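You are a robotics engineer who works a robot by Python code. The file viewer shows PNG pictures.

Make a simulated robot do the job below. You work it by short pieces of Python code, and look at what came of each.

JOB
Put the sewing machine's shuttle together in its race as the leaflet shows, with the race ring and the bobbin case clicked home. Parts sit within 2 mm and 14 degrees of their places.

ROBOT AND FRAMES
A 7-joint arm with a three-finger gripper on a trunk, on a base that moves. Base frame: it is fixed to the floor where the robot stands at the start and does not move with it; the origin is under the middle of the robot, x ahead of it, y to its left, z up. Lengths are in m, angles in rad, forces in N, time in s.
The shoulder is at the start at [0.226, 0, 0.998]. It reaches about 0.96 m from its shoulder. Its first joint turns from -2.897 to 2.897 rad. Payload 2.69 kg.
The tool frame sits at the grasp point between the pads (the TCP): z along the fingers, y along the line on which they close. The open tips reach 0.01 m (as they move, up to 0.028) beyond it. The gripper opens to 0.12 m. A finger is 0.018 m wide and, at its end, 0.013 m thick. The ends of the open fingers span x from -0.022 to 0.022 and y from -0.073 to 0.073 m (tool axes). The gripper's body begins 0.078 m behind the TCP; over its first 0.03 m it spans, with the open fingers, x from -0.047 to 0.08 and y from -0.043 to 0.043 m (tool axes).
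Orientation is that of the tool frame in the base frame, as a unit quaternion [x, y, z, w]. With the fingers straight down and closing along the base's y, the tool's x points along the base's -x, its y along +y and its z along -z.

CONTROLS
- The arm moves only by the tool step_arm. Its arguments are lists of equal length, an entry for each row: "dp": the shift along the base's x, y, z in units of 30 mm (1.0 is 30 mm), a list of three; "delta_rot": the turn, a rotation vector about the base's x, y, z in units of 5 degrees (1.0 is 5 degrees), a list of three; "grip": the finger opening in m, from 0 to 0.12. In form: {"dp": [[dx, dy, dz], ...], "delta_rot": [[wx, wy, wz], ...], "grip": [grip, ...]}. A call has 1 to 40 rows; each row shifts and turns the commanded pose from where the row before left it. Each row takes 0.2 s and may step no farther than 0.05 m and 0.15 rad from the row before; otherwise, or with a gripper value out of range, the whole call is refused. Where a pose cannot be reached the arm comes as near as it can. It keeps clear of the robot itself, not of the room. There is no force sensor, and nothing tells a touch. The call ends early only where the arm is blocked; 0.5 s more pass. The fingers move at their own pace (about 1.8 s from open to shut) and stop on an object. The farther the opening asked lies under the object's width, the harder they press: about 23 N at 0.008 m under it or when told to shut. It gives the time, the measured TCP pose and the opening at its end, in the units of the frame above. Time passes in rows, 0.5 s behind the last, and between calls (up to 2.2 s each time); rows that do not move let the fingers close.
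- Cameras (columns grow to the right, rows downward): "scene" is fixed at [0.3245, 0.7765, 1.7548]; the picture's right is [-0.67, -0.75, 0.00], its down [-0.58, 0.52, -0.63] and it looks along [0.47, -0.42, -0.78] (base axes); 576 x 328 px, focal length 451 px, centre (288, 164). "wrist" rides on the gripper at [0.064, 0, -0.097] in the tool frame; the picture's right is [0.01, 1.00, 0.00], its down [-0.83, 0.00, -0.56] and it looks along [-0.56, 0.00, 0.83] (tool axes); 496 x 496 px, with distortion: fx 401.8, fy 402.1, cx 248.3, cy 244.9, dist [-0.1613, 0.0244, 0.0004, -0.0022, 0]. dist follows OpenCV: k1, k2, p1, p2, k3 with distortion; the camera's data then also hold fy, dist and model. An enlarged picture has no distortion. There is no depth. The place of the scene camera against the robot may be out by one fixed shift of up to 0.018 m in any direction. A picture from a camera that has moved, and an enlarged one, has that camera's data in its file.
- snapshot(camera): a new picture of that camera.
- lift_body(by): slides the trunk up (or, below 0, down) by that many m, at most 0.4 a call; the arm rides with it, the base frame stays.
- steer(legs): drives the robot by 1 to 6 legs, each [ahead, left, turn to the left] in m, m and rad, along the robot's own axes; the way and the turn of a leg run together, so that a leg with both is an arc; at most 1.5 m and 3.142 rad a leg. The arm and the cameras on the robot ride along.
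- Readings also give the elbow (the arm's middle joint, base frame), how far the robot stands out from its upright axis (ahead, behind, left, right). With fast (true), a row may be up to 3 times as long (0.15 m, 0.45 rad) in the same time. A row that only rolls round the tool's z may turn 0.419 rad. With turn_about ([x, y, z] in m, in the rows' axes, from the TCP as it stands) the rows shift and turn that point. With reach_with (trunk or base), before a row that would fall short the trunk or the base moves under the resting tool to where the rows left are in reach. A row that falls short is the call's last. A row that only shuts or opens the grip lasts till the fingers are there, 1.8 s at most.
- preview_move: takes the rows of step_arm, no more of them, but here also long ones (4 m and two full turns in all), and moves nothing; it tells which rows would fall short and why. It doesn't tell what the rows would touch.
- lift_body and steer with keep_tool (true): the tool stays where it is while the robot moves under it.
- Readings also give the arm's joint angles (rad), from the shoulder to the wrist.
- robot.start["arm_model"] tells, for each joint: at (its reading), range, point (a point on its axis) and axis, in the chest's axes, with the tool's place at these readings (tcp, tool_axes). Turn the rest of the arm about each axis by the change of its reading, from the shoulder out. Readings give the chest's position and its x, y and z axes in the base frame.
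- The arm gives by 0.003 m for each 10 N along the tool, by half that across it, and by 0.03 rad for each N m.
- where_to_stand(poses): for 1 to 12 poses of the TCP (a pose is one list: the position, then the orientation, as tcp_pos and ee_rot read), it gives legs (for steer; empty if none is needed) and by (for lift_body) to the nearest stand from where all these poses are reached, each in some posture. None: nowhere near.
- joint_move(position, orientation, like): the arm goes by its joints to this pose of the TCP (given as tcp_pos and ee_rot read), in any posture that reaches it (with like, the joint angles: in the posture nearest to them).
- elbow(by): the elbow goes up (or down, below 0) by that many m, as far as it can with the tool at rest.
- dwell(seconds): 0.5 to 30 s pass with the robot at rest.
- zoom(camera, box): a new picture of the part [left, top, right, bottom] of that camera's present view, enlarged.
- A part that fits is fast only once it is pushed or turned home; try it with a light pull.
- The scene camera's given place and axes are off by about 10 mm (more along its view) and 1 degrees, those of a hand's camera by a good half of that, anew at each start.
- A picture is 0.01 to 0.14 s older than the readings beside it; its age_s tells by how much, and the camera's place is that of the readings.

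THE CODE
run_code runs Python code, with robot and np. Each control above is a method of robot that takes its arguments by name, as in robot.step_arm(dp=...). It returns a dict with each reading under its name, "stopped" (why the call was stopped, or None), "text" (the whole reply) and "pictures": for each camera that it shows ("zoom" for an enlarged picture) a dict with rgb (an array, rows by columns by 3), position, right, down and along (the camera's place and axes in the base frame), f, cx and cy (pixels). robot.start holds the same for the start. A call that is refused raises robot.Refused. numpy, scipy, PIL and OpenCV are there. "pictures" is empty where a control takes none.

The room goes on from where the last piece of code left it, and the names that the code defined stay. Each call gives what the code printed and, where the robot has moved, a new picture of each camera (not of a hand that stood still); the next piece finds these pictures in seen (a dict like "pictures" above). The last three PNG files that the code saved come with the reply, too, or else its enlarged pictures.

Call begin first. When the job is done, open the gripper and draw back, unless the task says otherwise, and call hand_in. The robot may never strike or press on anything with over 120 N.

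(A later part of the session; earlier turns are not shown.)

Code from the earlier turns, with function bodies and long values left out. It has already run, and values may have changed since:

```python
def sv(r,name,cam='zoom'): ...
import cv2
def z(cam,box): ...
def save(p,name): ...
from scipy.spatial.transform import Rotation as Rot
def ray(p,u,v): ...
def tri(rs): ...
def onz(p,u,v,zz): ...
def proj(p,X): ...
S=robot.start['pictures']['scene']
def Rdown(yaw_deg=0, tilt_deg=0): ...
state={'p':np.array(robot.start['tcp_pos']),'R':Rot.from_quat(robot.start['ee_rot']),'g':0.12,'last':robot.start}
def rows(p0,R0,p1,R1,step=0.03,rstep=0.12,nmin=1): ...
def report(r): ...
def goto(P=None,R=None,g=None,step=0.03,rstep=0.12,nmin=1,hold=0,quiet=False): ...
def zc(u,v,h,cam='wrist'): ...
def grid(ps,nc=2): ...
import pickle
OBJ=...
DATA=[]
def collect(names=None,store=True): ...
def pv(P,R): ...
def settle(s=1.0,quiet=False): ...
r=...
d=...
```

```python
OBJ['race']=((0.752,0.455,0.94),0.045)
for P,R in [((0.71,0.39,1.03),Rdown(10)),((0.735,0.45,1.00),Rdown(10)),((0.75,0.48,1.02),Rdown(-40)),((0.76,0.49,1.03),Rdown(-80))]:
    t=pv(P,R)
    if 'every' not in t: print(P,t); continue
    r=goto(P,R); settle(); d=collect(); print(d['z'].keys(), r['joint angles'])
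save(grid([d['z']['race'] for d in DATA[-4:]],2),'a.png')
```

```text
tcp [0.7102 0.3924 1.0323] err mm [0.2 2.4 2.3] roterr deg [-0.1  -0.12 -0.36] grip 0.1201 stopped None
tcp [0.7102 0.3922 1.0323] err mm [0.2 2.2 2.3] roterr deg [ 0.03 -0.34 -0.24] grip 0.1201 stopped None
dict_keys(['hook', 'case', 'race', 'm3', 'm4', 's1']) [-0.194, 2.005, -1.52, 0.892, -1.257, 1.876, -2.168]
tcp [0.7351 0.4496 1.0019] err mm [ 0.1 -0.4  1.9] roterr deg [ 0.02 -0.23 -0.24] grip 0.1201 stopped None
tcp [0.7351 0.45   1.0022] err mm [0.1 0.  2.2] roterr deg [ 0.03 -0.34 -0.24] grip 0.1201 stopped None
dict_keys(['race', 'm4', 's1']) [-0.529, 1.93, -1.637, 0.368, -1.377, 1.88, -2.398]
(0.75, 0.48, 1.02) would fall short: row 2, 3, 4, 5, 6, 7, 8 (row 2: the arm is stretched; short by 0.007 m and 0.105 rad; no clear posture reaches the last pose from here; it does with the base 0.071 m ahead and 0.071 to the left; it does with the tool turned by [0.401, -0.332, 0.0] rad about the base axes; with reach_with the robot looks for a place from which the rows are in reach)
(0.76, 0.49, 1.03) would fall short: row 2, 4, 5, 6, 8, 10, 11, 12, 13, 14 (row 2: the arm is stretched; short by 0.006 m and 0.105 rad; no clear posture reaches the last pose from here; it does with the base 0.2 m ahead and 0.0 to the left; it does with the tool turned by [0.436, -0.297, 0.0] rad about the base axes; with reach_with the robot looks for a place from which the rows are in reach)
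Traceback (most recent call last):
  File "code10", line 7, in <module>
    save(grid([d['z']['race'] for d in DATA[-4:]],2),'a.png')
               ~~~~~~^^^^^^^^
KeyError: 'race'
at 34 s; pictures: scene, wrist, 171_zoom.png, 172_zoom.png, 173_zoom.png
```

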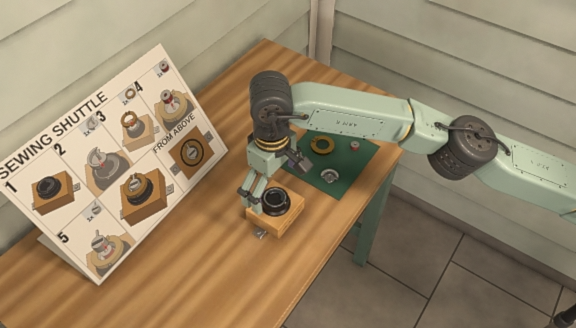

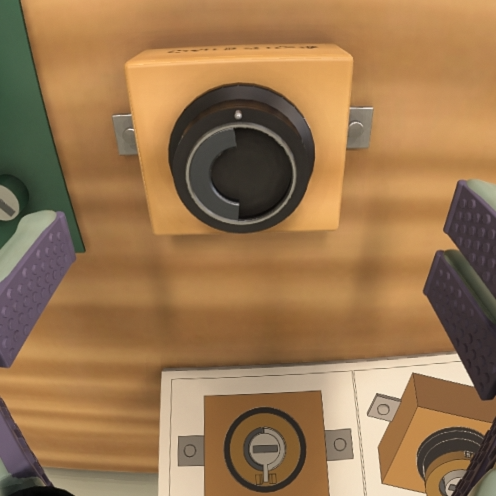

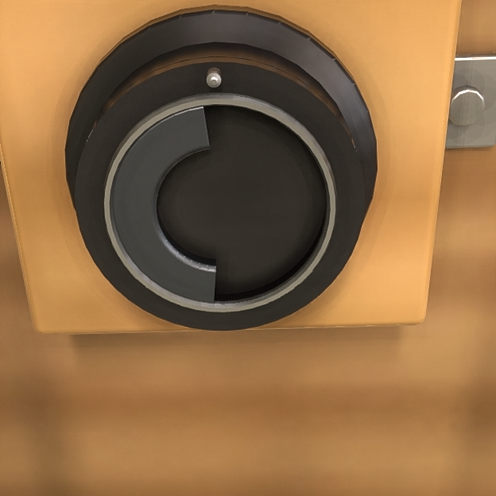

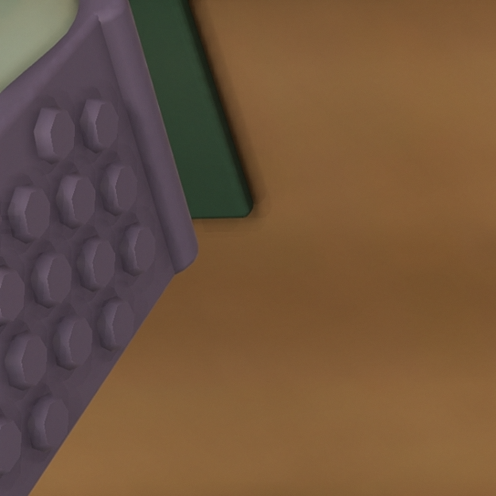

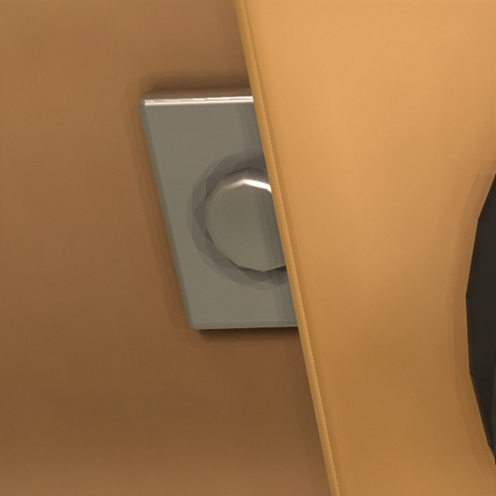

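```python
goto((0.72,0.43,1.04),Rdown(10))
goto((0.72,0.18,1.04),Rdown(10))
r=robot.steer(legs=[[-0.01,0.2,0]]); print(r['text'])
```

```text
tcp [0.7199 0.4286 1.0419] err mm [-0.1 -1.4  1.9] roterr deg [ 0.15 -0.45 -0.13] grip 0.1201 stopped None
tcp [0.7215 0.1791 1.0402] err mm [ 1.5 -0.9  0.2] roterr deg [ 0.13 -0.22 -0.13] grip 0.1201 stopped None
clock: 39.4
tcp_pos: [0.7095, 0.3813, 1.0409]
ee_rot: [-0.087, 0.996, 0.0, 0.002]
grip_width: 0.1201
joint angles: [0.442, 2.019, -1.33, 1.405, -1.154, 1.857, -2.234]
elbow: [0.5206, 0.095, 1.1619]
trunk travel left (down, up): [-0.574, 0.039]
robot x, y, heading: [-0.0099, 0.2006, 0.004]
stands out: [0.769, 0.306, 0.306, 0.306]
chest position: [0.1141, 0.1991, 0.9975]
chest axes: [[1.0, 0.0038, 0.0], [-0.0038, 1.0, 0.0004], [0.0, -0.0004, 1.0]]
at 39 s; pictures: scene, wrist
```

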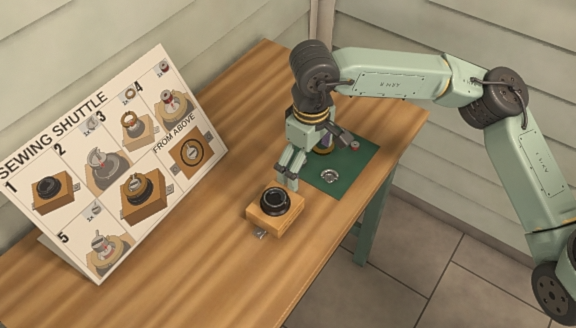

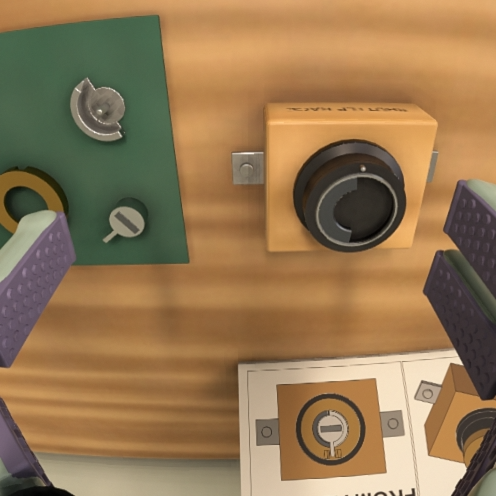

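```python
for d in DATA: d['batch']=0
state['p']=np.array([0.7093,0.3800,1.04]); state['R']=Rdown(10)
OBJ['race']=((0.742,0.445,0.94),0.048)
N0=len(DATA)
settle(); collect()
for P,R in [((0.745,0.47,1.01),Rdown(-40)),((0.745,0.49,1.02),Rdown(-80)),((0.76,0.47,1.03),Rdown(-120)),((0.74,0.42,1.02),Rdown(-80,28)),((0.72,0.44,0.99),Rdown(11)),((0.73,0.40,1.02),Rdown(50)),((0.73,0.33,1.0),Rdown(40)),((0.75,0.26,0.98),Rdown(0)),((0.78,0.30,0.98),Rdown(-60)),((0.78,0.26,0.99),Rdown(-120)),((0.75,0.24,1.0),Rdown(-30,-12))]:
    t=pv(P,R)
    if 'every' not in t: print(P,t); continue
    r=goto(P,R,quiet=True); settle(); d=collect(); print(d['z'].keys(), r['joint angles'])
for d in DATA[N0:]: d['batch']=1
save(grid([d['z']['race'] for d in DATA[N0:] if 'race' in d['z']],3),'a.png')
pickle.dump(DATA,open('data.pkl','wb'))
```

```text
tcp [0.7088 0.381  1.0415] err mm [-0.5  1.   1.5] roterr deg [ 0.12 -0.1   0.1 ] grip 0.1201 stopped None
tcp [0.7465 0.4701 1.0128] err mm [1.5 0.1 2.8] roterr deg [-0.04 -0.11 -0.13] grip 0.1201 stopped None
dict_keys(['hook', 'ring', 'case', 'race', 'm1', 'm4', 's1']) [0.148, 2.033, -1.55, 1.127, -1.155, 1.784, -1.407]
tcp [0.7453 0.4904 1.021 ] err mm [0.3 0.4 1. ] roterr deg [-0.26  0.22  0.07] grip 0.1201 stopped None
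dict_keys(['hook', 'ring', 'case', 'bobbin', 'race', 'm1', 'm2', 'm3', 'm4', 's1']) [0.077, 2.073, -1.627, 1.049, -1.101, 1.777, -0.735]
tcp [0.7594 0.4709 1.0309] err mm [-0.6  0.9  0.9] roterr deg [-0.16  0.04  0.1 ] grip 0.1201 stopped None
dict_keys(['hook', 'ring', 'case', 'bobbin', 'race', 'm2', 'm3', 'm4', 's1']) [0.089, 2.093, -1.653, 0.998, -1.086, 1.787, -0.105]
tcp [0.7392 0.4213 1.0209] err mm [-0.8  1.3  0.9] roterr deg [-0.39 -0.15 -0.16] grip 0.1201 stopped None
dict_keys(['hook', 'case', 'race', 'm3', 'm4', 's1']) [0.511, 1.82, -1.248, 1.377, -1.037, 1.574, -0.737]
tcp [0.722  0.4407 0.9902] err mm [2.  0.7 0.2] roterr deg [-0.23 -0.02 -0.09] grip 0.1201 stopped None
dict_keys(['race', 'm4', 's1']) [0.271, 1.862, -1.307, 1.356, -1.335, 1.881, -2.169]
tcp [0.7304 0.3992 1.0221] err mm [ 0.4 -0.8  2.1] roterr deg [ 0.15 -0.06 -0.2 ] grip 0.1201 stopped None
dict_keys(['case', 'race', 'm4', 's1']) [0.344, 1.895, -1.262, 1.33, -1.311, 1.929, -2.925]
tcp [0.7321 0.3319 1.0021] err mm [2.1 1.9 2.1] roterr deg [-0.18 -0.19 -0.01] grip 0.1201 stopped None
dict_keys(['hook', 'case', 'race', 'm4', 's1']) [0.518, 1.861, -1.251, 1.454, -1.309, 1.908, -2.806]
tcp [0.754  0.2613 0.9815] err mm [4.  1.3 1.5] roterr deg [-0.23 -0.11  0.23] grip 0.1201 stopped None
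dict_keys(['hook', 'ring', 'case', 'bobbin', 'm1', 'm4', 's1']) [0.658, 1.857, -1.307, 1.457, -1.307, 1.857, -2.264]
tcp [0.7814 0.2994 0.9821] err mm [ 1.4 -0.6  2.1] roterr deg [-0.51  0.03  0.16] grip 0.1201 stopped None
dict_keys(['hook', 'ring', 'case', 'bobbin', 'm1', 'm2', 'm4']) [0.524, 1.93, -1.429, 1.3, -1.26, 1.799, -1.25]
tcp [0.7803 0.2603 0.9903] err mm [0.3 0.3 0.3] roterr deg [-0.16  0.04  0.26] grip 0.1201 stopped None
dict_keys(['hook', 'ring', 'case', 'bobbin', 'm2', 'm3']) [0.614, 2.016, -1.508, 1.314, -1.154, 1.738, -0.293]
tcp [0.7504 0.2392 1.0017] err mm [ 0.4 -0.8  1.7] roterr deg [-0.02 -0.12 -0.08] grip 0.1201 stopped None
dict_keys(['ring', 'case', 'bobbin', 'm1', 'm2']) [0.761, 1.97, -1.332, 1.613, -1.367, 1.749, -1.71]
at 74 s; pictures: scene, wrist, a.png
```

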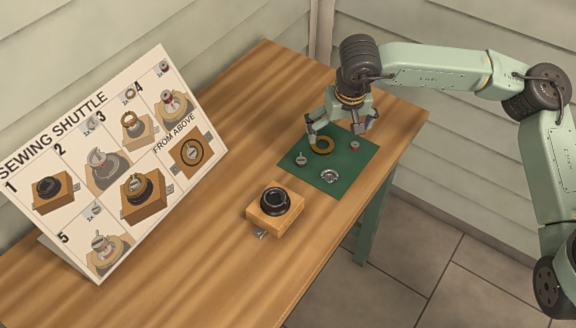

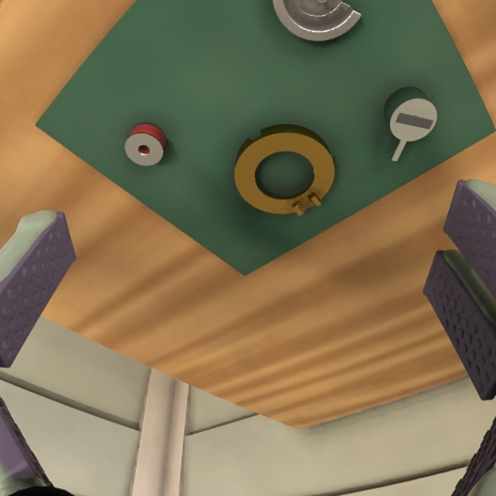

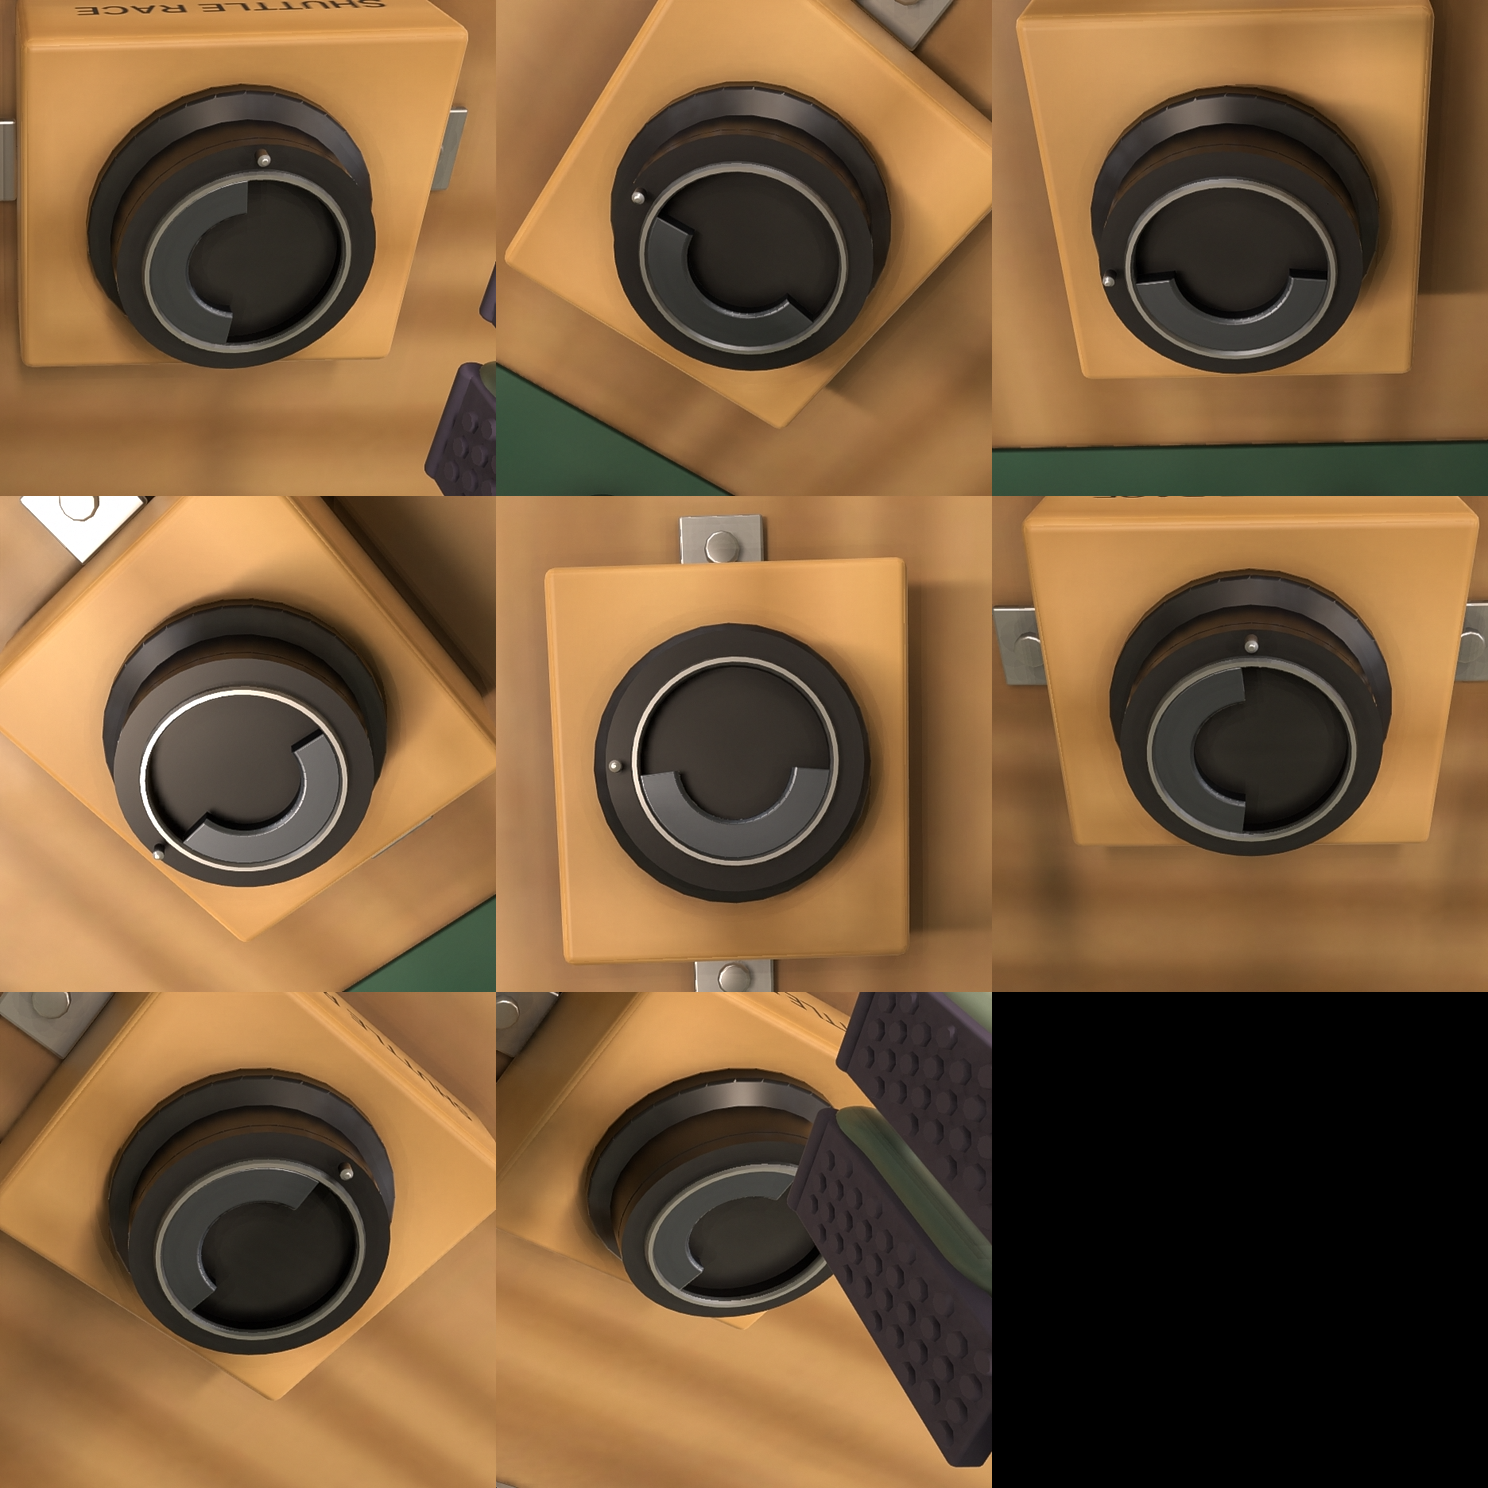

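```python
from scipy import ndimage as ndi
from scipy.optimize import least_squares
def ell_pts(e,n=120):
    (cx,cy),(a,b),ang=e; t=np.linspace(0,2*np.pi,n,endpoint=False); c,s=np.cos(np.radians(ang)),np.sin(np.radians(ang))
    x=a/2*np.cos(t);y=b/2*np.sin(t); P=np.stack([cx+c*x-s*y,cy+s*x+c*y],1)
    nx=np.cos(t)/a;ny=np.sin(t)/b; N=np.stack([c*nx-s*ny,s*nx+c*ny],1); N/=np.linalg.norm(N,axis=1)[:,None]
    return P,N
def ell_dist(e,P):
    (cx,cy),(a,b),ang=e;c,s=np.cos(np.radians(ang)),np.sin(np.radians(ang))
    x=(P[:,0]-cx)*c+(P[:,1]-cy)*s;y=-(P[:,0]-cx)*s+(P[:,1]-cy)*c
    q=np.sqrt((2*x/a)**2+(2*y/b)**2)+1e-9; g=np.sqrt((4*x/a**2)**2+(4*y/b**2)**2)/q+1e-9
    return (q-1)/g
def ransac_ell(P,th=1.0,it=300,rng=np.random.default_rng(0)):
    P=P.astype(np.float32);best=None;bn=0
    for i in range(it):
        try: e=cv2.fitEllipse(P[rng.choice(len(P),7,replace=False)])
        except: continue
        if min(e[1])<5 or max(e[1])>900 or not np.isfinite(e[1]).all(): continue
        n=(abs(ell_dist(e,P))<th).sum()
        if n>bn: bn=n;best=e
    for k in range(3):
        m=abs(ell_dist(best,P))<th; best=cv2.fitEllipse(P[m])
    return best,m
def edge_search(G,P,N,k=4,sign=0,minstr=3):
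    s=np.arange(-k,k+0.01,0.25)
    X=P[:,None,:]+s[None,:,None]*N[:,None,:]
    if G.ndim==2: G=G[...,None]
    V=np.stack([ndi.map_coordinates(G[...,c],[X[...,1],X[...,0]],order=1,mode='nearest') for c in range(G.shape[2])],-1)
    D=ndi.gaussian_filter1d(V,3,axis=1,order=1,mode='nearest')*4
    D=np.linalg.norm(D,axis=2) if sign==0 else sign*D.mean(2)
    j=D.argmax(1); ok=(j>0)&(j<len(s)-1); jj=np.clip(j,1,len(s)-2); i=np.arange(len(P))
    a,b,c=D[i,jj-1],D[i,jj],D[i,jj+1]; off=0.5*(a-c)/(a-2*b+c-1e-9)
    Q=P+(s[jj]+0.25*np.clip(off,-1,1))[:,None]*N
    ok&=(b>minstr)&(Q.min(1)>2)&(Q[:,0]<G.shape[1]-3)&(Q[:,1]<G.shape[0]-3)
    return Q,ok
def refine(G,e,sign=0,th=0.6):
    P,N=ell_pts(e); Q,ok=edge_search(G,P,N,4,sign); Q=Q[ok]
    e,m=ransac_ell(Q,th,100); return e,Q[m]
def biggest(mask,seed=None):
    lab,n=ndi.label(mask)
    if n==0: return None
    sz=ndi.sum(mask,lab,range(1,n+1))
    if seed is not None:
        com=np.array(ndi.center_of_mass(mask,lab,range(1,n+1)))[:,::-1]
        sz=sz*(np.linalg.norm(com-seed,axis=1)<130)
    return lab==(np.argmax(sz)+1)
def contours(m):
    cs,_=cv2.findContours(m.astype(np.uint8),cv2.RETR_CCOMP,cv2.CHAIN_APPROX_NONE)
    return sorted([c[:,0,:].astype(float) for c in cs],key=lambda c:-cv2.contourArea(c.astype(np.float32)))
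def extract(n,p):
    I=p['rgb'].astype(float); R_,G_,B_=I[...,0],I[...,1],I[...,2]; out={}
    seed=proj(p,OBJ[n][0])[0]
    if n=='ring':
        m=(R_>105)&(R_>G_*1.15)&(B_<0.42*R_)&(G_>B_*1.7); m=biggest(ndi.binary_opening(m,iterations=2),seed); cs=contours(m)
        for key,c in zip(('ring_o','ring_i'),cs):
            e,_=ransac_ell(c,1.5); out[key]=refine(R_,e,-1 if key=='ring_o' else 1)
    elif n in('bobbin','case'):
        m=(R_>100)&(abs(R_-G_)<0.14*R_)&(B_>0.7*R_); m=biggest(ndi.binary_opening(m,iterations=3),seed); cs=contours(m)
        e,_=ransac_ell(cs[0],1.5); out[n]=refine(R_,e,-1)
    elif n=='race':
        m=(B_>72)&(B_>0.75*R_)&(R_>82); m=biggest(m,seed); cs=contours(m)
        h=cv2.convexHull(cs[0].astype(np.float32))[:,0]
        mm=np.zeros(m.shape,np.uint8); cv2.fillConvexPoly(mm,h.astype(np.int32),1)
        e,_=ransac_ell(contours(mm)[0],1.5); out[n]=refine(I.mean(2),e,-1)
    return out
vis=[]
for i,d in enumerate(DATA):
    d['e']={}
    for n in ('ring','bobbin','case','race'):
        if n not in d['z']: continue
        p=d['z'][n]; im=p['rgb'].copy()
        try:
            o=extract(n,p)
            for k,(e,Q) in o.items():
                if len(Q)>=60: d['e'][k]=(p,Q)
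                for q in Q: cv2.circle(im,tuple(int(round(v)) for v in q),3,(0,255,255) if len(Q)>=60 else (255,0,0),-1)
        except Exception as ex: pass
        im=cv2.resize(im,(165,165),interpolation=cv2.INTER_AREA); cv2.putText(im,str(i),(3,15),0,0.5,(255,255,255),1); vis.append(im)
    print(i,{k:len(v[1]) for k,v in d['e'].items()})
save(grid(vis,9),'a.png')
```

```text
0 {'ring_o': 113, 'bobbin': 120, 'case': 116}
1 {'bobbin': 120, 'case': 115}
2 {'bobbin': 120, 'case': 115}
3 {'ring_o': 113, 'ring_i': 120, 'bobbin': 120, 'case': 115}
4 {'ring_o': 119, 'ring_i': 120, 'bobbin': 120, 'case': 116}
5 {'ring_o': 117, 'ring_i': 120, 'bobbin': 117, 'case': 116}
6 {'ring_o': 115, 'ring_i': 120, 'bobbin': 120, 'case': 116}
7 {'ring_o': 101, 'bobbin': 117, 'case': 115}
8 {'ring_o': 112, 'bobbin': 120, 'case': 116}
9 {'ring_o': 94, 'case': 116, 'race': 63}
10 {'case': 115, 'race': 84}
11 {'race': 86}
12 {'case': 115, 'race': 90}
13 {'ring_o': 111, 'case': 115, 'race': 87}
14 {'ring_o': 113, 'ring_i': 120, 'bobbin': 120, 'case': 115, 'race': 87}
15 {'ring_o': 82, 'bobbin': 120, 'case': 115}
16 {'case': 115}
17 {'race': 87}
18 {'case': 115, 'race': 90}
19 {'case': 115, 'race': 73}
20 {'bobbin': 120, 'case': 115}
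21 {'bobbin': 120, 'case': 115}
22 {'ring_o': 116, 'ring_i': 120, 'bobbin': 120, 'case': 116}
23 {'ring_o': 113, 'bobbin': 120, 'case': 116}
at 74 s; pictures: a.png
```

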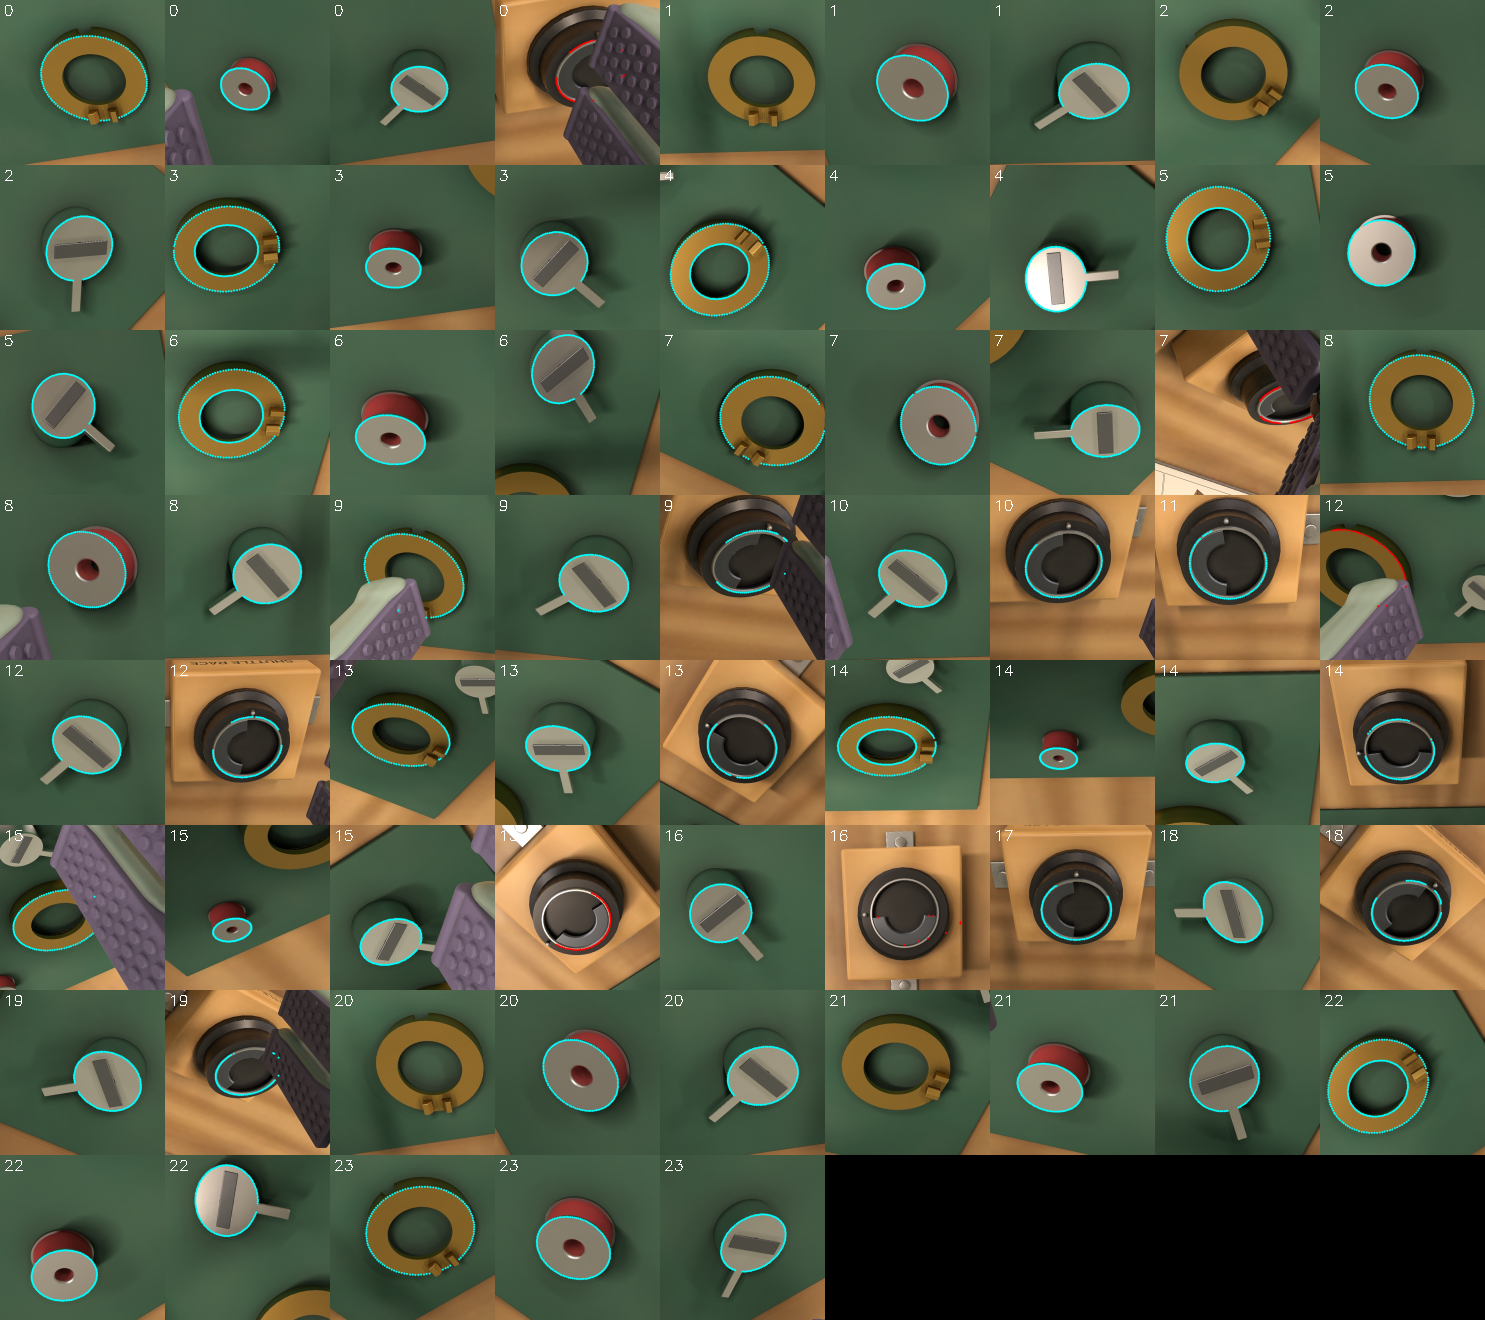

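```python
from scipy.sparse import lil_matrix
def camR(p): return Rot.from_matrix(np.stack([p['right'],p['down'],p['along']],1))
HE_R0=Rot.from_euler('ZXY',[89.77,-33.78,0.03],degrees=True); HE_t0=np.array([0.0638,-0.0006,-0.096])
def sources(d):
    Rc=camR(d['raw']); Rt=Rc*HE_R0.inv()
    return {'cmd':(d['cmd'][0],d['cmd'][1]),'tcp':(d['tcp'],Rot.from_quat(d['quat'])),'cam':(d['raw']['position']-Rt.apply(HE_t0),Rt)}
def bearing(p,Q):
    Q=np.atleast_2d(Q)
    if 'dist' in p:
        K=np.array([[p['f'],0,p['cx']],[0,p['fy'],p['cy']],[0,0,1.]])
        xy=cv2.undistortPointsIter(Q[:,None,:].astype(float),K,np.array(p['dist'],float),None,None,(3,30,1e-9))[:,0]
    else: xy=(Q-[p['cx'],p['cy']])/p['f']
    return np.c_[xy,np.ones(len(xy))]
def circ_res(C,Rm,B,c,r):
    # B bearings (n,3); horizontal circle; returns residual in normalised image units
    D=B@Rm.T; t=(c[2]-C[2])/D[:,2]; X=C[:2]+D[:,:2]*t[:,None]-c[:2]; rr=np.linalg.norm(X,axis=1); n=X/rr[:,None]
    g=[]
    for k in (0,1):
        e=Rm[:,k]; J=t[:,None]*(e[:2]-D[:,:2]*(e[2]/D[:,2])[:,None]); g.append((J*n).sum(1))
    return (rr-r)/np.hypot(g[0],g[1])
CIRC={'ring':np.array([0.815,0.217,0.883,0.028,0.016]),'bobbin':np.array([0.755,0.166,0.884,0.0105]),'case':np.array([0.808,0.302,0.888,0.012]),'race':np.array([0.742,0.445,0.94,0.021])}
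HE={'R':HE_R0,'t':HE_t0.copy()}; BO=np.zeros((2,3))
def run_ba(DS,wsrc={'cmd':(1.5e-3,0.2),'tcp':(1.5e-3,0.2),'cam':(1.5e-3,0.2)},spx=0.5):
    global BO
    names=list(CIRC); x0=[np.zeros(6),BO.ravel()]+[CIRC[n] for n in names]; ng=sum(len(a) for a in x0)
    base=[]
    for d in DS:
        if 'C' not in d:
            s=sources(d)['tcp']; d['C']=s[0]+s[1].apply(HE['t']); d['Rc']=s[1]*HE['R']
        base.append((d['C'].copy(),d['Rc'])); x0.append(np.zeros(6))
        d['_b']={k:(bearing(p,Q[::3]),p['f']) for k,(p,Q) in d['e'].items()}; d['_s']=sources(d)
    x0=np.concatenate(x0); he0=(HE['R'],HE['t'].copy())
    def unpack(x):
        hR=he0[0]*Rot.from_rotvec(x[:3]); ht=he0[1]+x[3:6]; bo=x[6:12].reshape(2,3); c={};j=12
        for n in names: c[n]=x[j:j+len(CIRC[n])]; j+=len(CIRC[n])
        return hR,ht,bo,c
    def f(x,det=False):
        hR,ht,bo,c=unpack(x); out=[]
        for i,d in enumerate(DS):
            v=x[ng+6*i:ng+6*i+6]; C=base[i][0]+v[3:]; Rc=Rot.from_rotvec(v[:3])*base[i][1]; Rm=Rc.as_matrix(); o=[]
            Rt=Rc*hR.inv(); T=C-Rt.apply(ht)
            for k,(sp,sr) in wsrc.items():
                P,R=d['_s'][k]; off=(bo[0] if d['batch']==0 else 0)+(bo[1] if (k=='cmd' and d['batch']==1) else 0)
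                o+= [(P+off-T)/sp,np.degrees((R*Rt.inv()).as_rotvec())/sr]
            for k,(B,ff) in d['_b'].items():
                cc=c[k.split('_')[0]]; rr=cc[4] if k=='ring_i' else cc[3]
                o.append(circ_res(C,Rm,B,cc[:3],rr)*ff/spx)
            out.append(np.concatenate(o))
        if det: return out
        return np.concatenate(out+[bo.ravel()/0.003])
    o=f(x0,True); Sp=lil_matrix((sum(map(len,o))+6,len(x0)),dtype=int); Sp[:,:ng]=1; j=0
    for i,a in enumerate(o): Sp[j:j+len(a),ng+6*i:ng+6*i+6]=1; j+=len(a)
    from scipy.optimize._numdiff import approx_derivative,group_columns
    grp=group_columns(Sp); x=x0.copy()
    for it in range(14):
        r=f(x); J=approx_derivative(f,x,method='2-point',abs_step=1e-7,sparsity=(Sp,grp)).toarray()
        w=1/np.sqrt(1+(r/(3 if it>4 else 50))**2); w=np.sqrt(w)
        dx=np.linalg.lstsq(J*w[:,None],-r*w,rcond=None)[0]; x+=dx
        if it>5 and abs(dx).max()<1e-6: break
    cov=np.linalg.pinv((J*w[:,None]).T@(J*w[:,None])); sd=np.sqrt(np.diag(cov))
    hR,ht,bo,c=unpack(x); HE['R']=hR;HE['t']=ht;BO=bo
    for n in names: CIRC[n]=c[n].copy()
    for i,d in enumerate(DS):
        v=x[ng+6*i:ng+6*i+6]; d['C']=base[i][0]+v[3:]; d['Rc']=Rot.from_rotvec(v[:3])*base[i][1]
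    print('HE',ht*1000,hR.as_euler('ZXY',degrees=True),'sd',np.degrees(sd[:3]),sd[3:6]*1000,'\nBO',bo*1000); print(CIRC,'\nsd',sd[12:ng]*1000)
    o=f(x,True); n=6*len(wsrc)
    print('px rms',np.round([np.sqrt(np.mean(a[n:]**2))*spx for a in o],2))
    return o
o=run_ba(DATA)
def srcres(d):
    Rt=d['Rc']*HE['R'].inv(); T=d['C']-Rt.apply(HE['t']); out={}
    for k,(P,R) in sources(d).items():
        off=(BO[0] if d['batch']==0 else 0)+(BO[1] if (k=='cmd' and d['batch']==1) else 0)
        out[k]=np.r_[(P+off-T)*1000,np.degrees((R*Rt.inv()).as_rotvec())]
    return out
for k in ('cmd','tcp','cam'):
    A=np.array([srcres(d)[k] for d in DATA if len(d['e'])>=3]); print(k,A.mean(0),A.std(0))
```

```text
HE [ 69.1972  -3.8619 -97.3862] [ 89.2101 -34.1402   0.0581] sd [0.0306 0.0655 0.0942] [0.3021 0.29   1.1684] 
BO [[-0.2563  0.0179  0.1197]
 [ 0.7414  0.4813  1.4385]]
{'ring': array([0.8045, 0.2303, 0.8926, 0.029 , 0.0174]), 'bobbin': array([0.749 , 0.1718, 0.8946, 0.0105]), 'case': array([0.8006, 0.3069, 0.8971, 0.0125]), 'race': array([0.738 , 0.4445, 0.9447, 0.0232])} 
sd [0.4337 0.4411 1.2077 0.0625 0.0381 0.488  0.517  1.2075 0.023  0.3695
 0.364  1.2054 0.0268 0.3755 0.3869 1.1901 0.0525]
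px rms [0.11 0.1  0.09 0.1  0.11 0.14 0.12 0.14 0.12 0.42 0.24 0.13 0.38 0.32
 0.3  0.08 0.1  0.15 0.39 0.28 0.09 0.08 0.12 0.12]
cmd [ 0.4901 -0.3598 -0.2515  0.0756 -0.0491  0.0057] [0.5259 0.9008 1.1587 0.1064 0.1749 0.1308]
tcp [-0.3489  0.2012  0.3568  0.0417 -0.0189  0.0364] [0.6958 0.8639 0.7756 0.0931 0.0866 0.0942]
cam [-0.1744 -0.1393  0.4515 -0.0137  0.0036  0.0419] [0.468  0.5663 0.7415 0.0694 0.0651 0.0699]
at 74 s; pictures: none, as the robot has not moved
```

```python
def fix(p,C,Rc):
    q=dict(p); M=Rc.as_matrix(); q.update(position=np.array(C),right=M[:,0],down=M[:,1],along=M[:,2]); return q
def fz(i,n):
    d=DATA[i]; return fix(d['z'][n],d['C'],d['Rc'])
def circ3(c,r,n=120,a0=0,a1=360):
    t=np.radians(np.linspace(a0,a1,n,endpoint=(a1-a0<360))); return np.c_[c[0]+r*np.cos(t),c[1]+r*np.sin(t),np.full(n,c[2])]
def curve_edges(q,X,Xo,G,k=4,sign=0,minstr=3):
    P=proj(q,X); T=np.gradient(P,axis=0); N=np.c_[T[:,1],-T[:,0]]; N/=np.linalg.norm(N,axis=1)[:,None]
    N*=np.sign(((proj(q,Xo)-P)*N).sum(1))[:,None]
    return edge_search(G,P,N,k,sign,minstr)
for i,d in enumerate(DATA):
    for key,n,j,sg in (('ring_o','ring',3,-1),('ring_i','ring',4,1)):
        if n in d['z'] and key not in d['e'] and i not in (9,12,15):
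            q=fz(i,n); c=CIRC[n]; Q,ok=curve_edges(q,circ3(c,c[j]),circ3(c,c[j]+0.001),q['rgb'][...,0].astype(float),6,sg)
            e,m=ransac_ell(Q[ok],0.6,100); 
            if m.sum()>70: d['e'][key]=(d['z'][n],Q[ok][m])
o=run_ba(DATA)
hk=[i for i,d in enumerate(DATA) if 'hook' in d['z']]; print(hk)
vis=[]
for i in hk:
    im=cv2.resize(DATA[i]['z']['hook']['rgb'],(330,330),interpolation=cv2.INTER_AREA); cv2.putText(im,str(i),(3,20),0,0.7,(255,255,255),1); vis.append(im)
save(grid(vis,5),'a.png')
```

```text
HE [ 69.1809  -3.8935 -97.3857] [ 89.2144 -34.1374   0.0692] sd [0.0294 0.0653 0.0937] [0.3003 0.2885 1.168 ] 
BO [[-0.2378  0.0035  0.1295]
 [ 0.7405  0.4813  1.439 ]]
{'ring': array([0.8045, 0.2303, 0.8926, 0.029 , 0.0174]), 'bobbin': array([0.749 , 0.1718, 0.8946, 0.0105]), 'case': array([0.8006, 0.3069, 0.8971, 0.0125]), 'race': array([0.738 , 0.4445, 0.9447, 0.0232])} 
sd [0.433  0.4408 1.2073 0.0624 0.0377 0.487  0.5164 1.207  0.0229 0.3691
 0.3638 1.205  0.0268 0.3752 0.3868 1.1897 0.0524]
px rms [0.1  0.11 0.1  0.1  0.11 0.14 0.13 0.13 0.11 0.42 0.24 0.13 0.38 0.28
 0.3  0.08 0.1  0.15 0.38 0.28 0.1  0.1  0.13 0.12]
[0, 1, 2, 3, 4, 5, 6, 7, 8, 9, 10, 12, 13, 14, 15, 16, 19, 20, 21, 22]
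at 74 s; pictures: a.png
```

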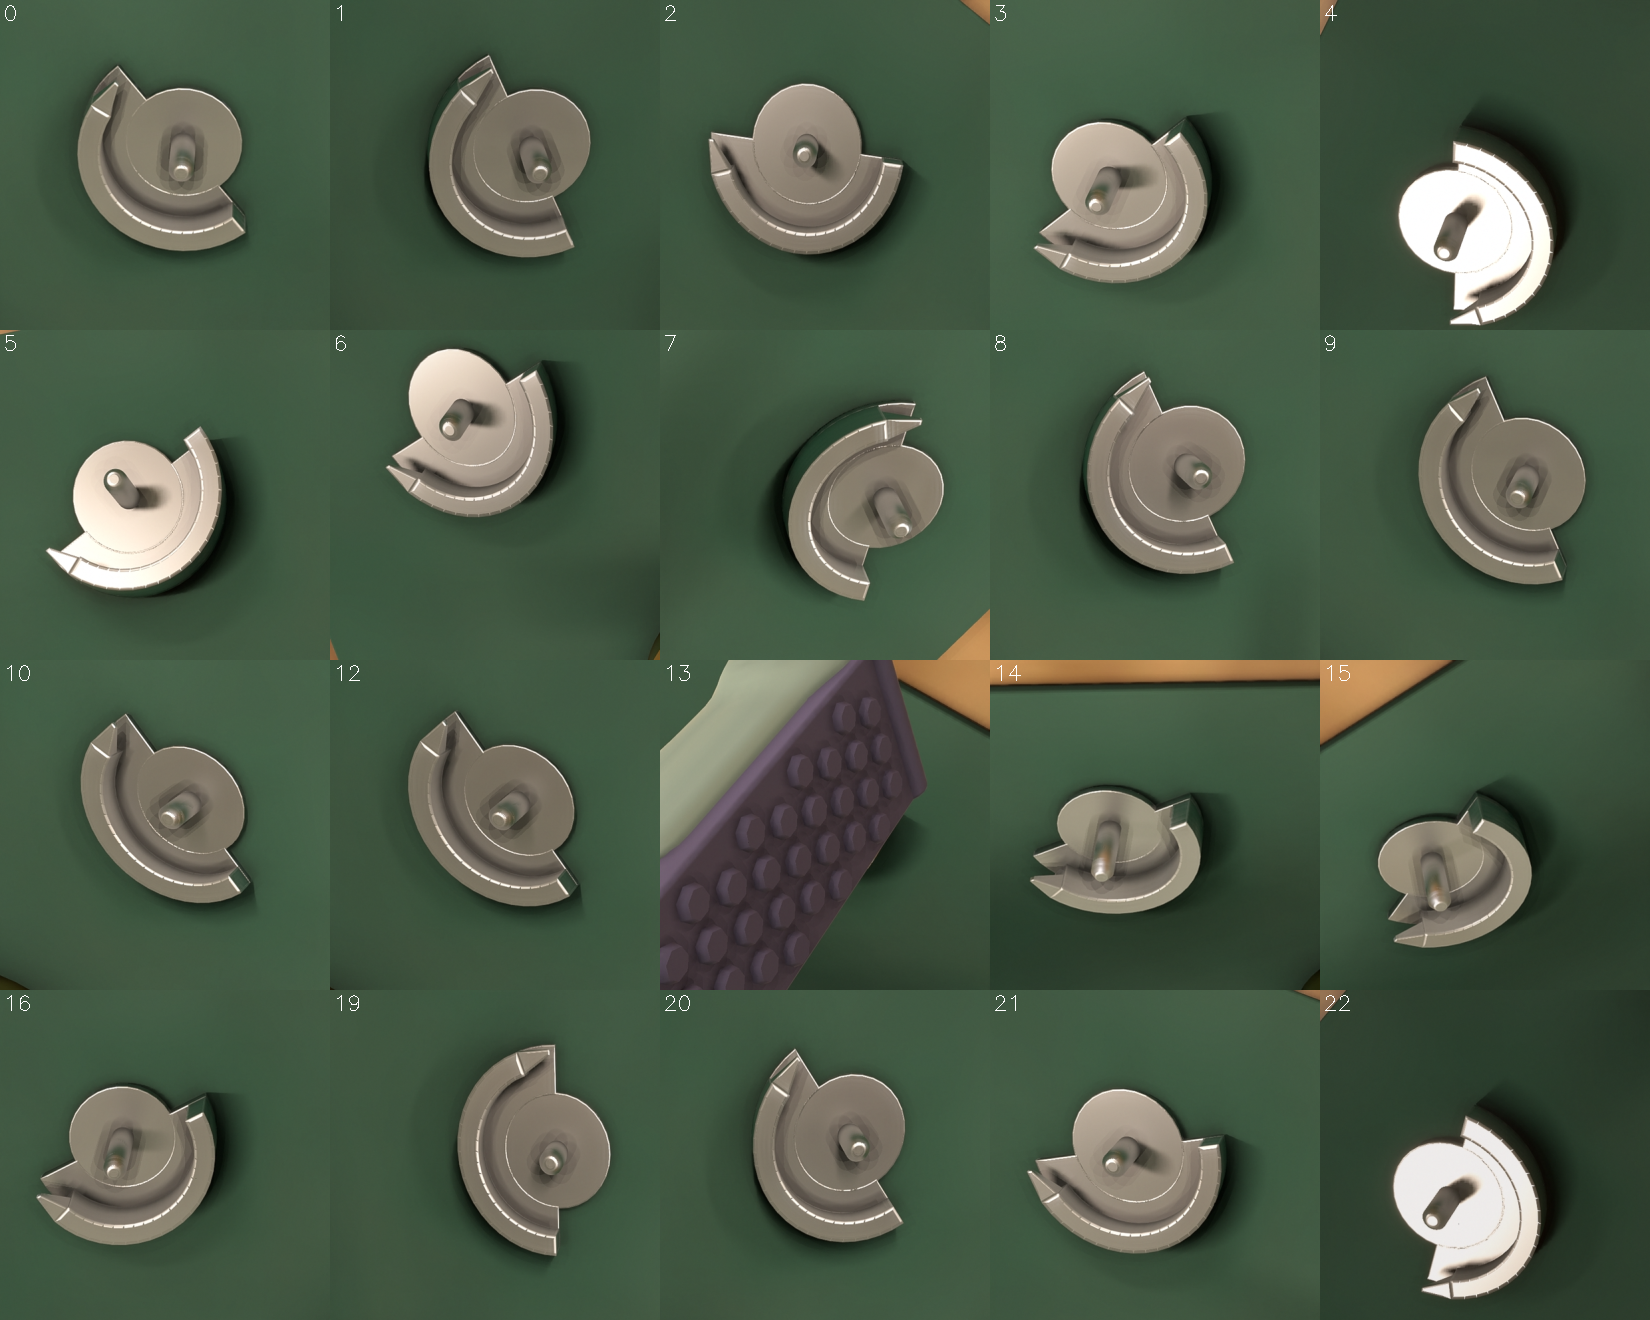

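```python
def T(n,obs,sc=1.0):
    X,e=tri([ray(fz(i,n),(u+0.5)*sc-0.5,(v+0.5)*sc-0.5) for i,(u,v) in obs.items()]); return X*1000,np.round(np.array(e)*1000,2)
s=496/330
print('post',*T('hook',{0:(181,171),1:(210,172),2:(144,154),3:(106,204),4:(124,253),5:(114,149),7:(242,199),8:(211,146),14:(111,214),20:(199,160),21:(122,175)},s))
print('basecorner',*T('hook',{0:(118,66),1:(159,55),3:(50,235),7:(255,74),21:(46,171),14:(44,196)},s))
print('beak',*T('hook',{0:(115,83),1:(162,70),3:(45,247),5:(47,219),7:(261,91),14:(41,220),21:(38,182)},s))
print('wallend top',*T('hook',{0:(245,233),1:(243,245),8:(243,231),20:(242,231),7:(206,270),5:(200,97)},s))
print('wallend bot',*T('hook',{3:(196,117),14:(201,133),21:(234,145),6:(213,30)},s))
print('pin',*T('race',{12:(264,160),13:(638-496,198),14:(1108-992,282),15:(158,854-496),16:(614-496,766-496),17:(1251-992,646-496),18:(346,1174-992)}))
print('drv inner a',*T('race',{12:(247,212),13:(694-496,236),14:(1174-992,281),15:(211,818-496),16:(675-496,772-496),17:(1245-992,698-496),18:(297,1211-992)}))
print('drv inner b',*T('race',{12:(232,317),13:(787-496,303),14:(1293-992,277),15:(297,751-496),16:(800-496,769-496),17:(1245-992,801-496),18:(215,1291-992)}))
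print('drv outer a',*T('race',{12:(248,182),13:(663-496,220),14:(1139-992,282),15:(186,841-496),16:(641-496,775-496),17:(1243-992,668-496),18:(319,1184-992)}))
print('drv outer b',*T('race',{12:(227,343),13:(810-496,321),14:(1328-992,279),15:(324,735-496),16:(829-496,769-496),17:(1245-992,830-496),18:(193,1310-992)}))
def big(p,s=2): return cv2.resize(p['rgb'] if isinstance(p,dict) else p,None,fx=s,fy=s,interpolation=cv2.INTER_CUBIC)
def gam(im,g=0.55): return (255*(im/255.)**g).astype(np.uint8)
save(grid([gam(big(DATA[i]['z']['race']['rgb'][60:400,80:420],2.2)) for i in (14,15,17,19)]),'a.png')
```

```text
post [723.2689 287.9208 898.5498] [0.11 0.02 0.05 0.16 0.19 0.14 0.21 0.12 0.12 0.27 0.17]
basecorner [707.0834 274.8274 885.2759] [0.2  0.21 0.5  0.18 0.09 0.2 ]
beak [707.7761 274.9474 892.1003] [0.11 0.16 0.12 0.1  0.11 0.06 0.2 ]
wallend top [739.6607 300.5349 892.401 ] [0.3  0.2  0.03 0.22 0.42 0.34]
wallend bot [740.0815 300.5343 883.469 ] [0.15 0.06 0.2  0.29]
pin [712.1251 438.7863 946.2151] [0.25 0.23 0.32 0.15 0.06 0.49 0.29]
drv inner a [725.8432 440.3258 943.3978] [0.29 0.45 0.8  1.1  0.51 1.18 0.85]
drv inner b [751.8924 445.9101 943.5597] [0.3  0.39 0.15 0.36 1.   1.24 0.62]
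drv outer a [718.515  438.1662 943.9061] [0.13 0.6  0.3  0.57 0.47 0.84 0.37]
drv outer b [758.9212 447.062  944.1287] [0.13 0.48 0.64 0.59 0.3  0.76 0.31]
at 74 s; pictures: a.png
```

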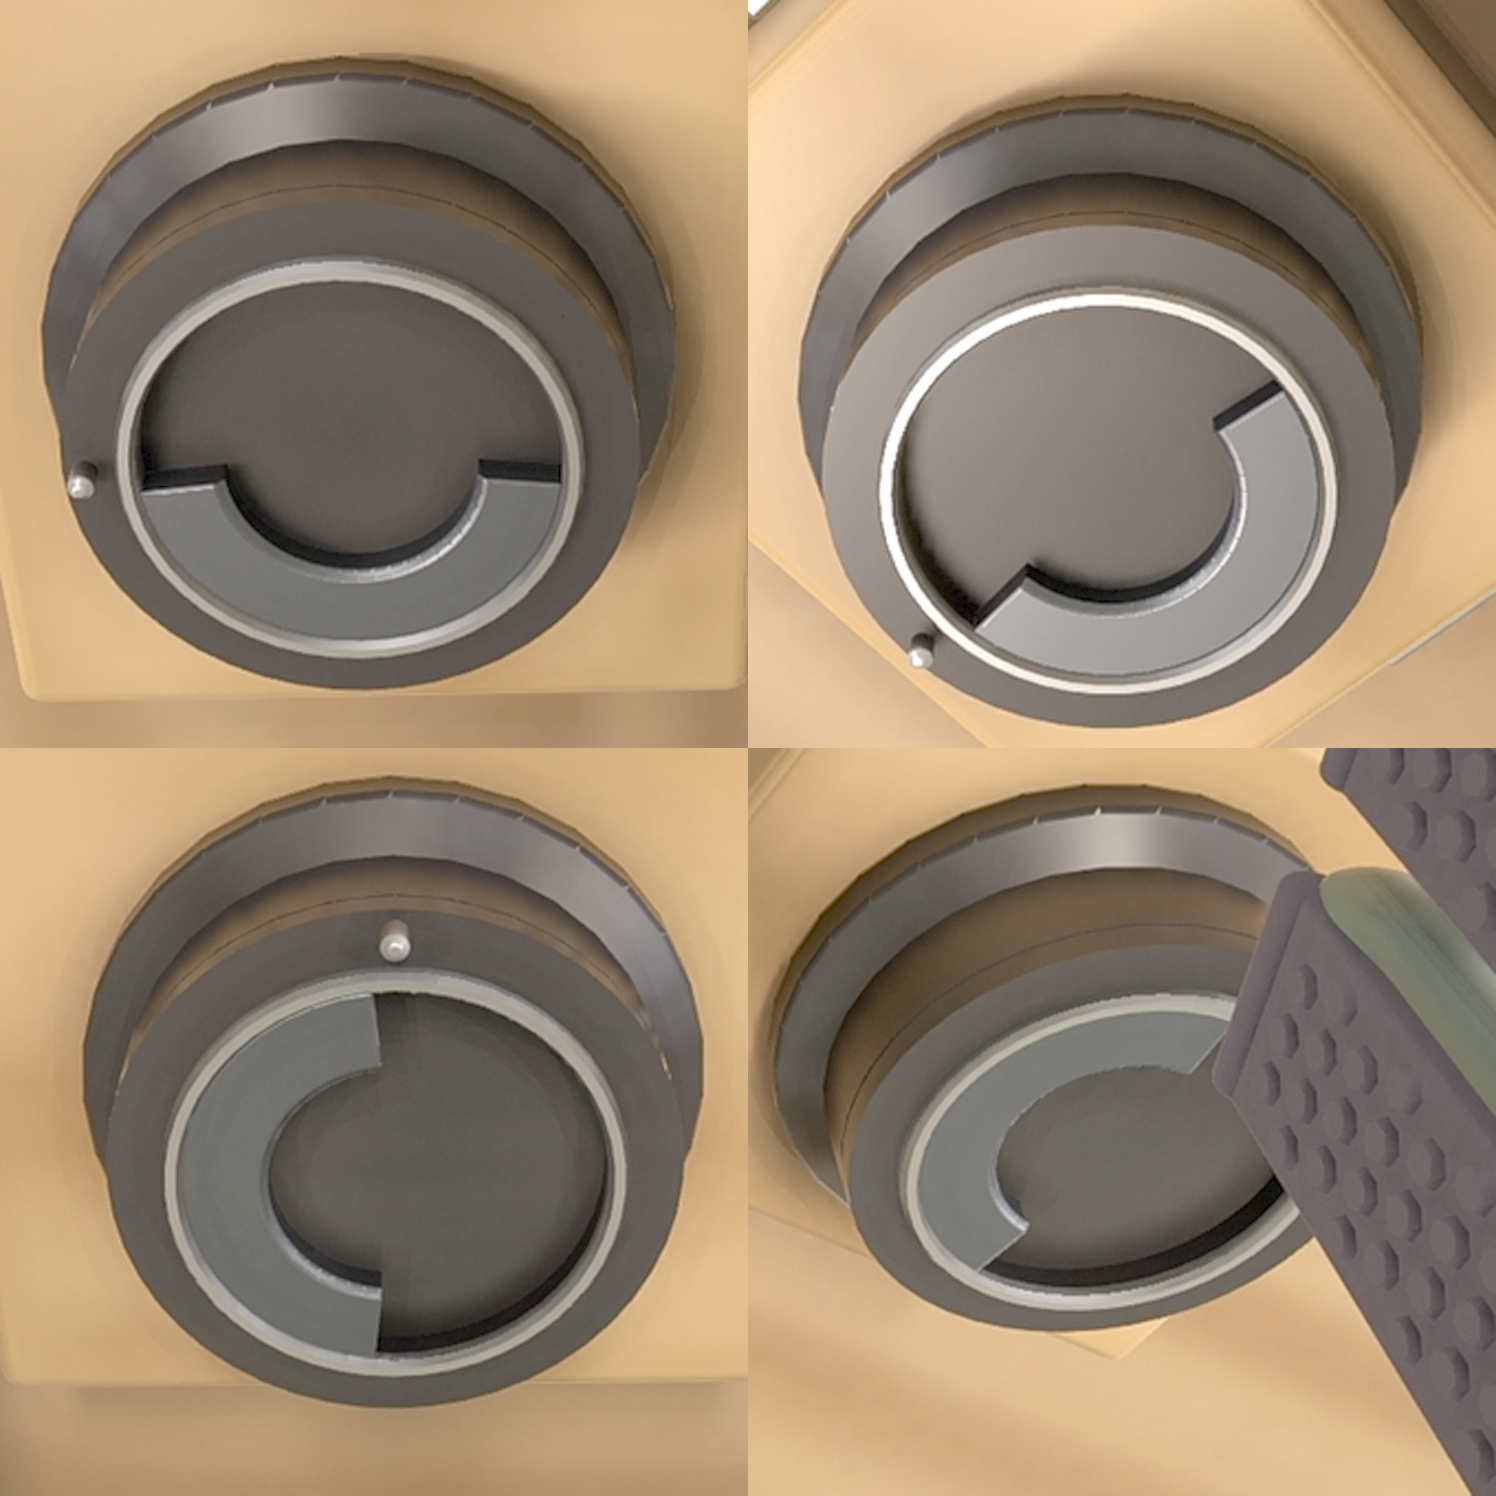

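```python
goto((0.68,0.33,1.0),Rdown(-40))
FING={}
for g in (0.12,0.06,0.025,0.008,0.0):
    r=goto(g=g,quiet=True); r=settle(); 
    w=robot.snapshot(camera='wrist')['pictures']['wrist']
    u,v=proj(S,state['p'])[0]
    FING[g]=(r['grip_width'],w,z('wrist',[150,110,350,310]),zc(u,v-8,48,'scene'))
save(grid([FING[g][1] for g in FING]+[FING[0.0][2]],3),'a.png')
save(grid([FING[g][3] for g in FING],2),'b.png')
```

```text
tcp [0.6829 0.3285 1.0008] err mm [ 2.9 -1.5  0.8] roterr deg [-0.29 -0.14  0.01] grip 0.1201 stopped None
tcp [0.6829 0.3284 1.0008] err mm [ 2.9 -1.6  0.8] roterr deg [-0.29 -0.14  0.01] grip 0.1201 stopped None
tcp [0.6829 0.3284 1.0008] err mm [ 2.9 -1.6  0.8] roterr deg [-0.29 -0.14  0.01] grip 0.0604 stopped None
tcp [0.6829 0.3284 1.0008] err mm [ 2.9 -1.6  0.8] roterr deg [-0.29 -0.14  0.01] grip 0.0248 stopped None
tcp [0.6829 0.3284 1.0008] err mm [ 2.9 -1.6  0.8] roterr deg [-0.29 -0.14  0.01] grip 0.0079 stopped None
tcp [0.6829 0.3284 1.0008] err mm [ 2.9 -1.6  0.8] roterr deg [-0.29 -0.14  0.01] grip 0.0 stopped None
at 85 s; pictures: scene, wrist, a.png, b.png
```

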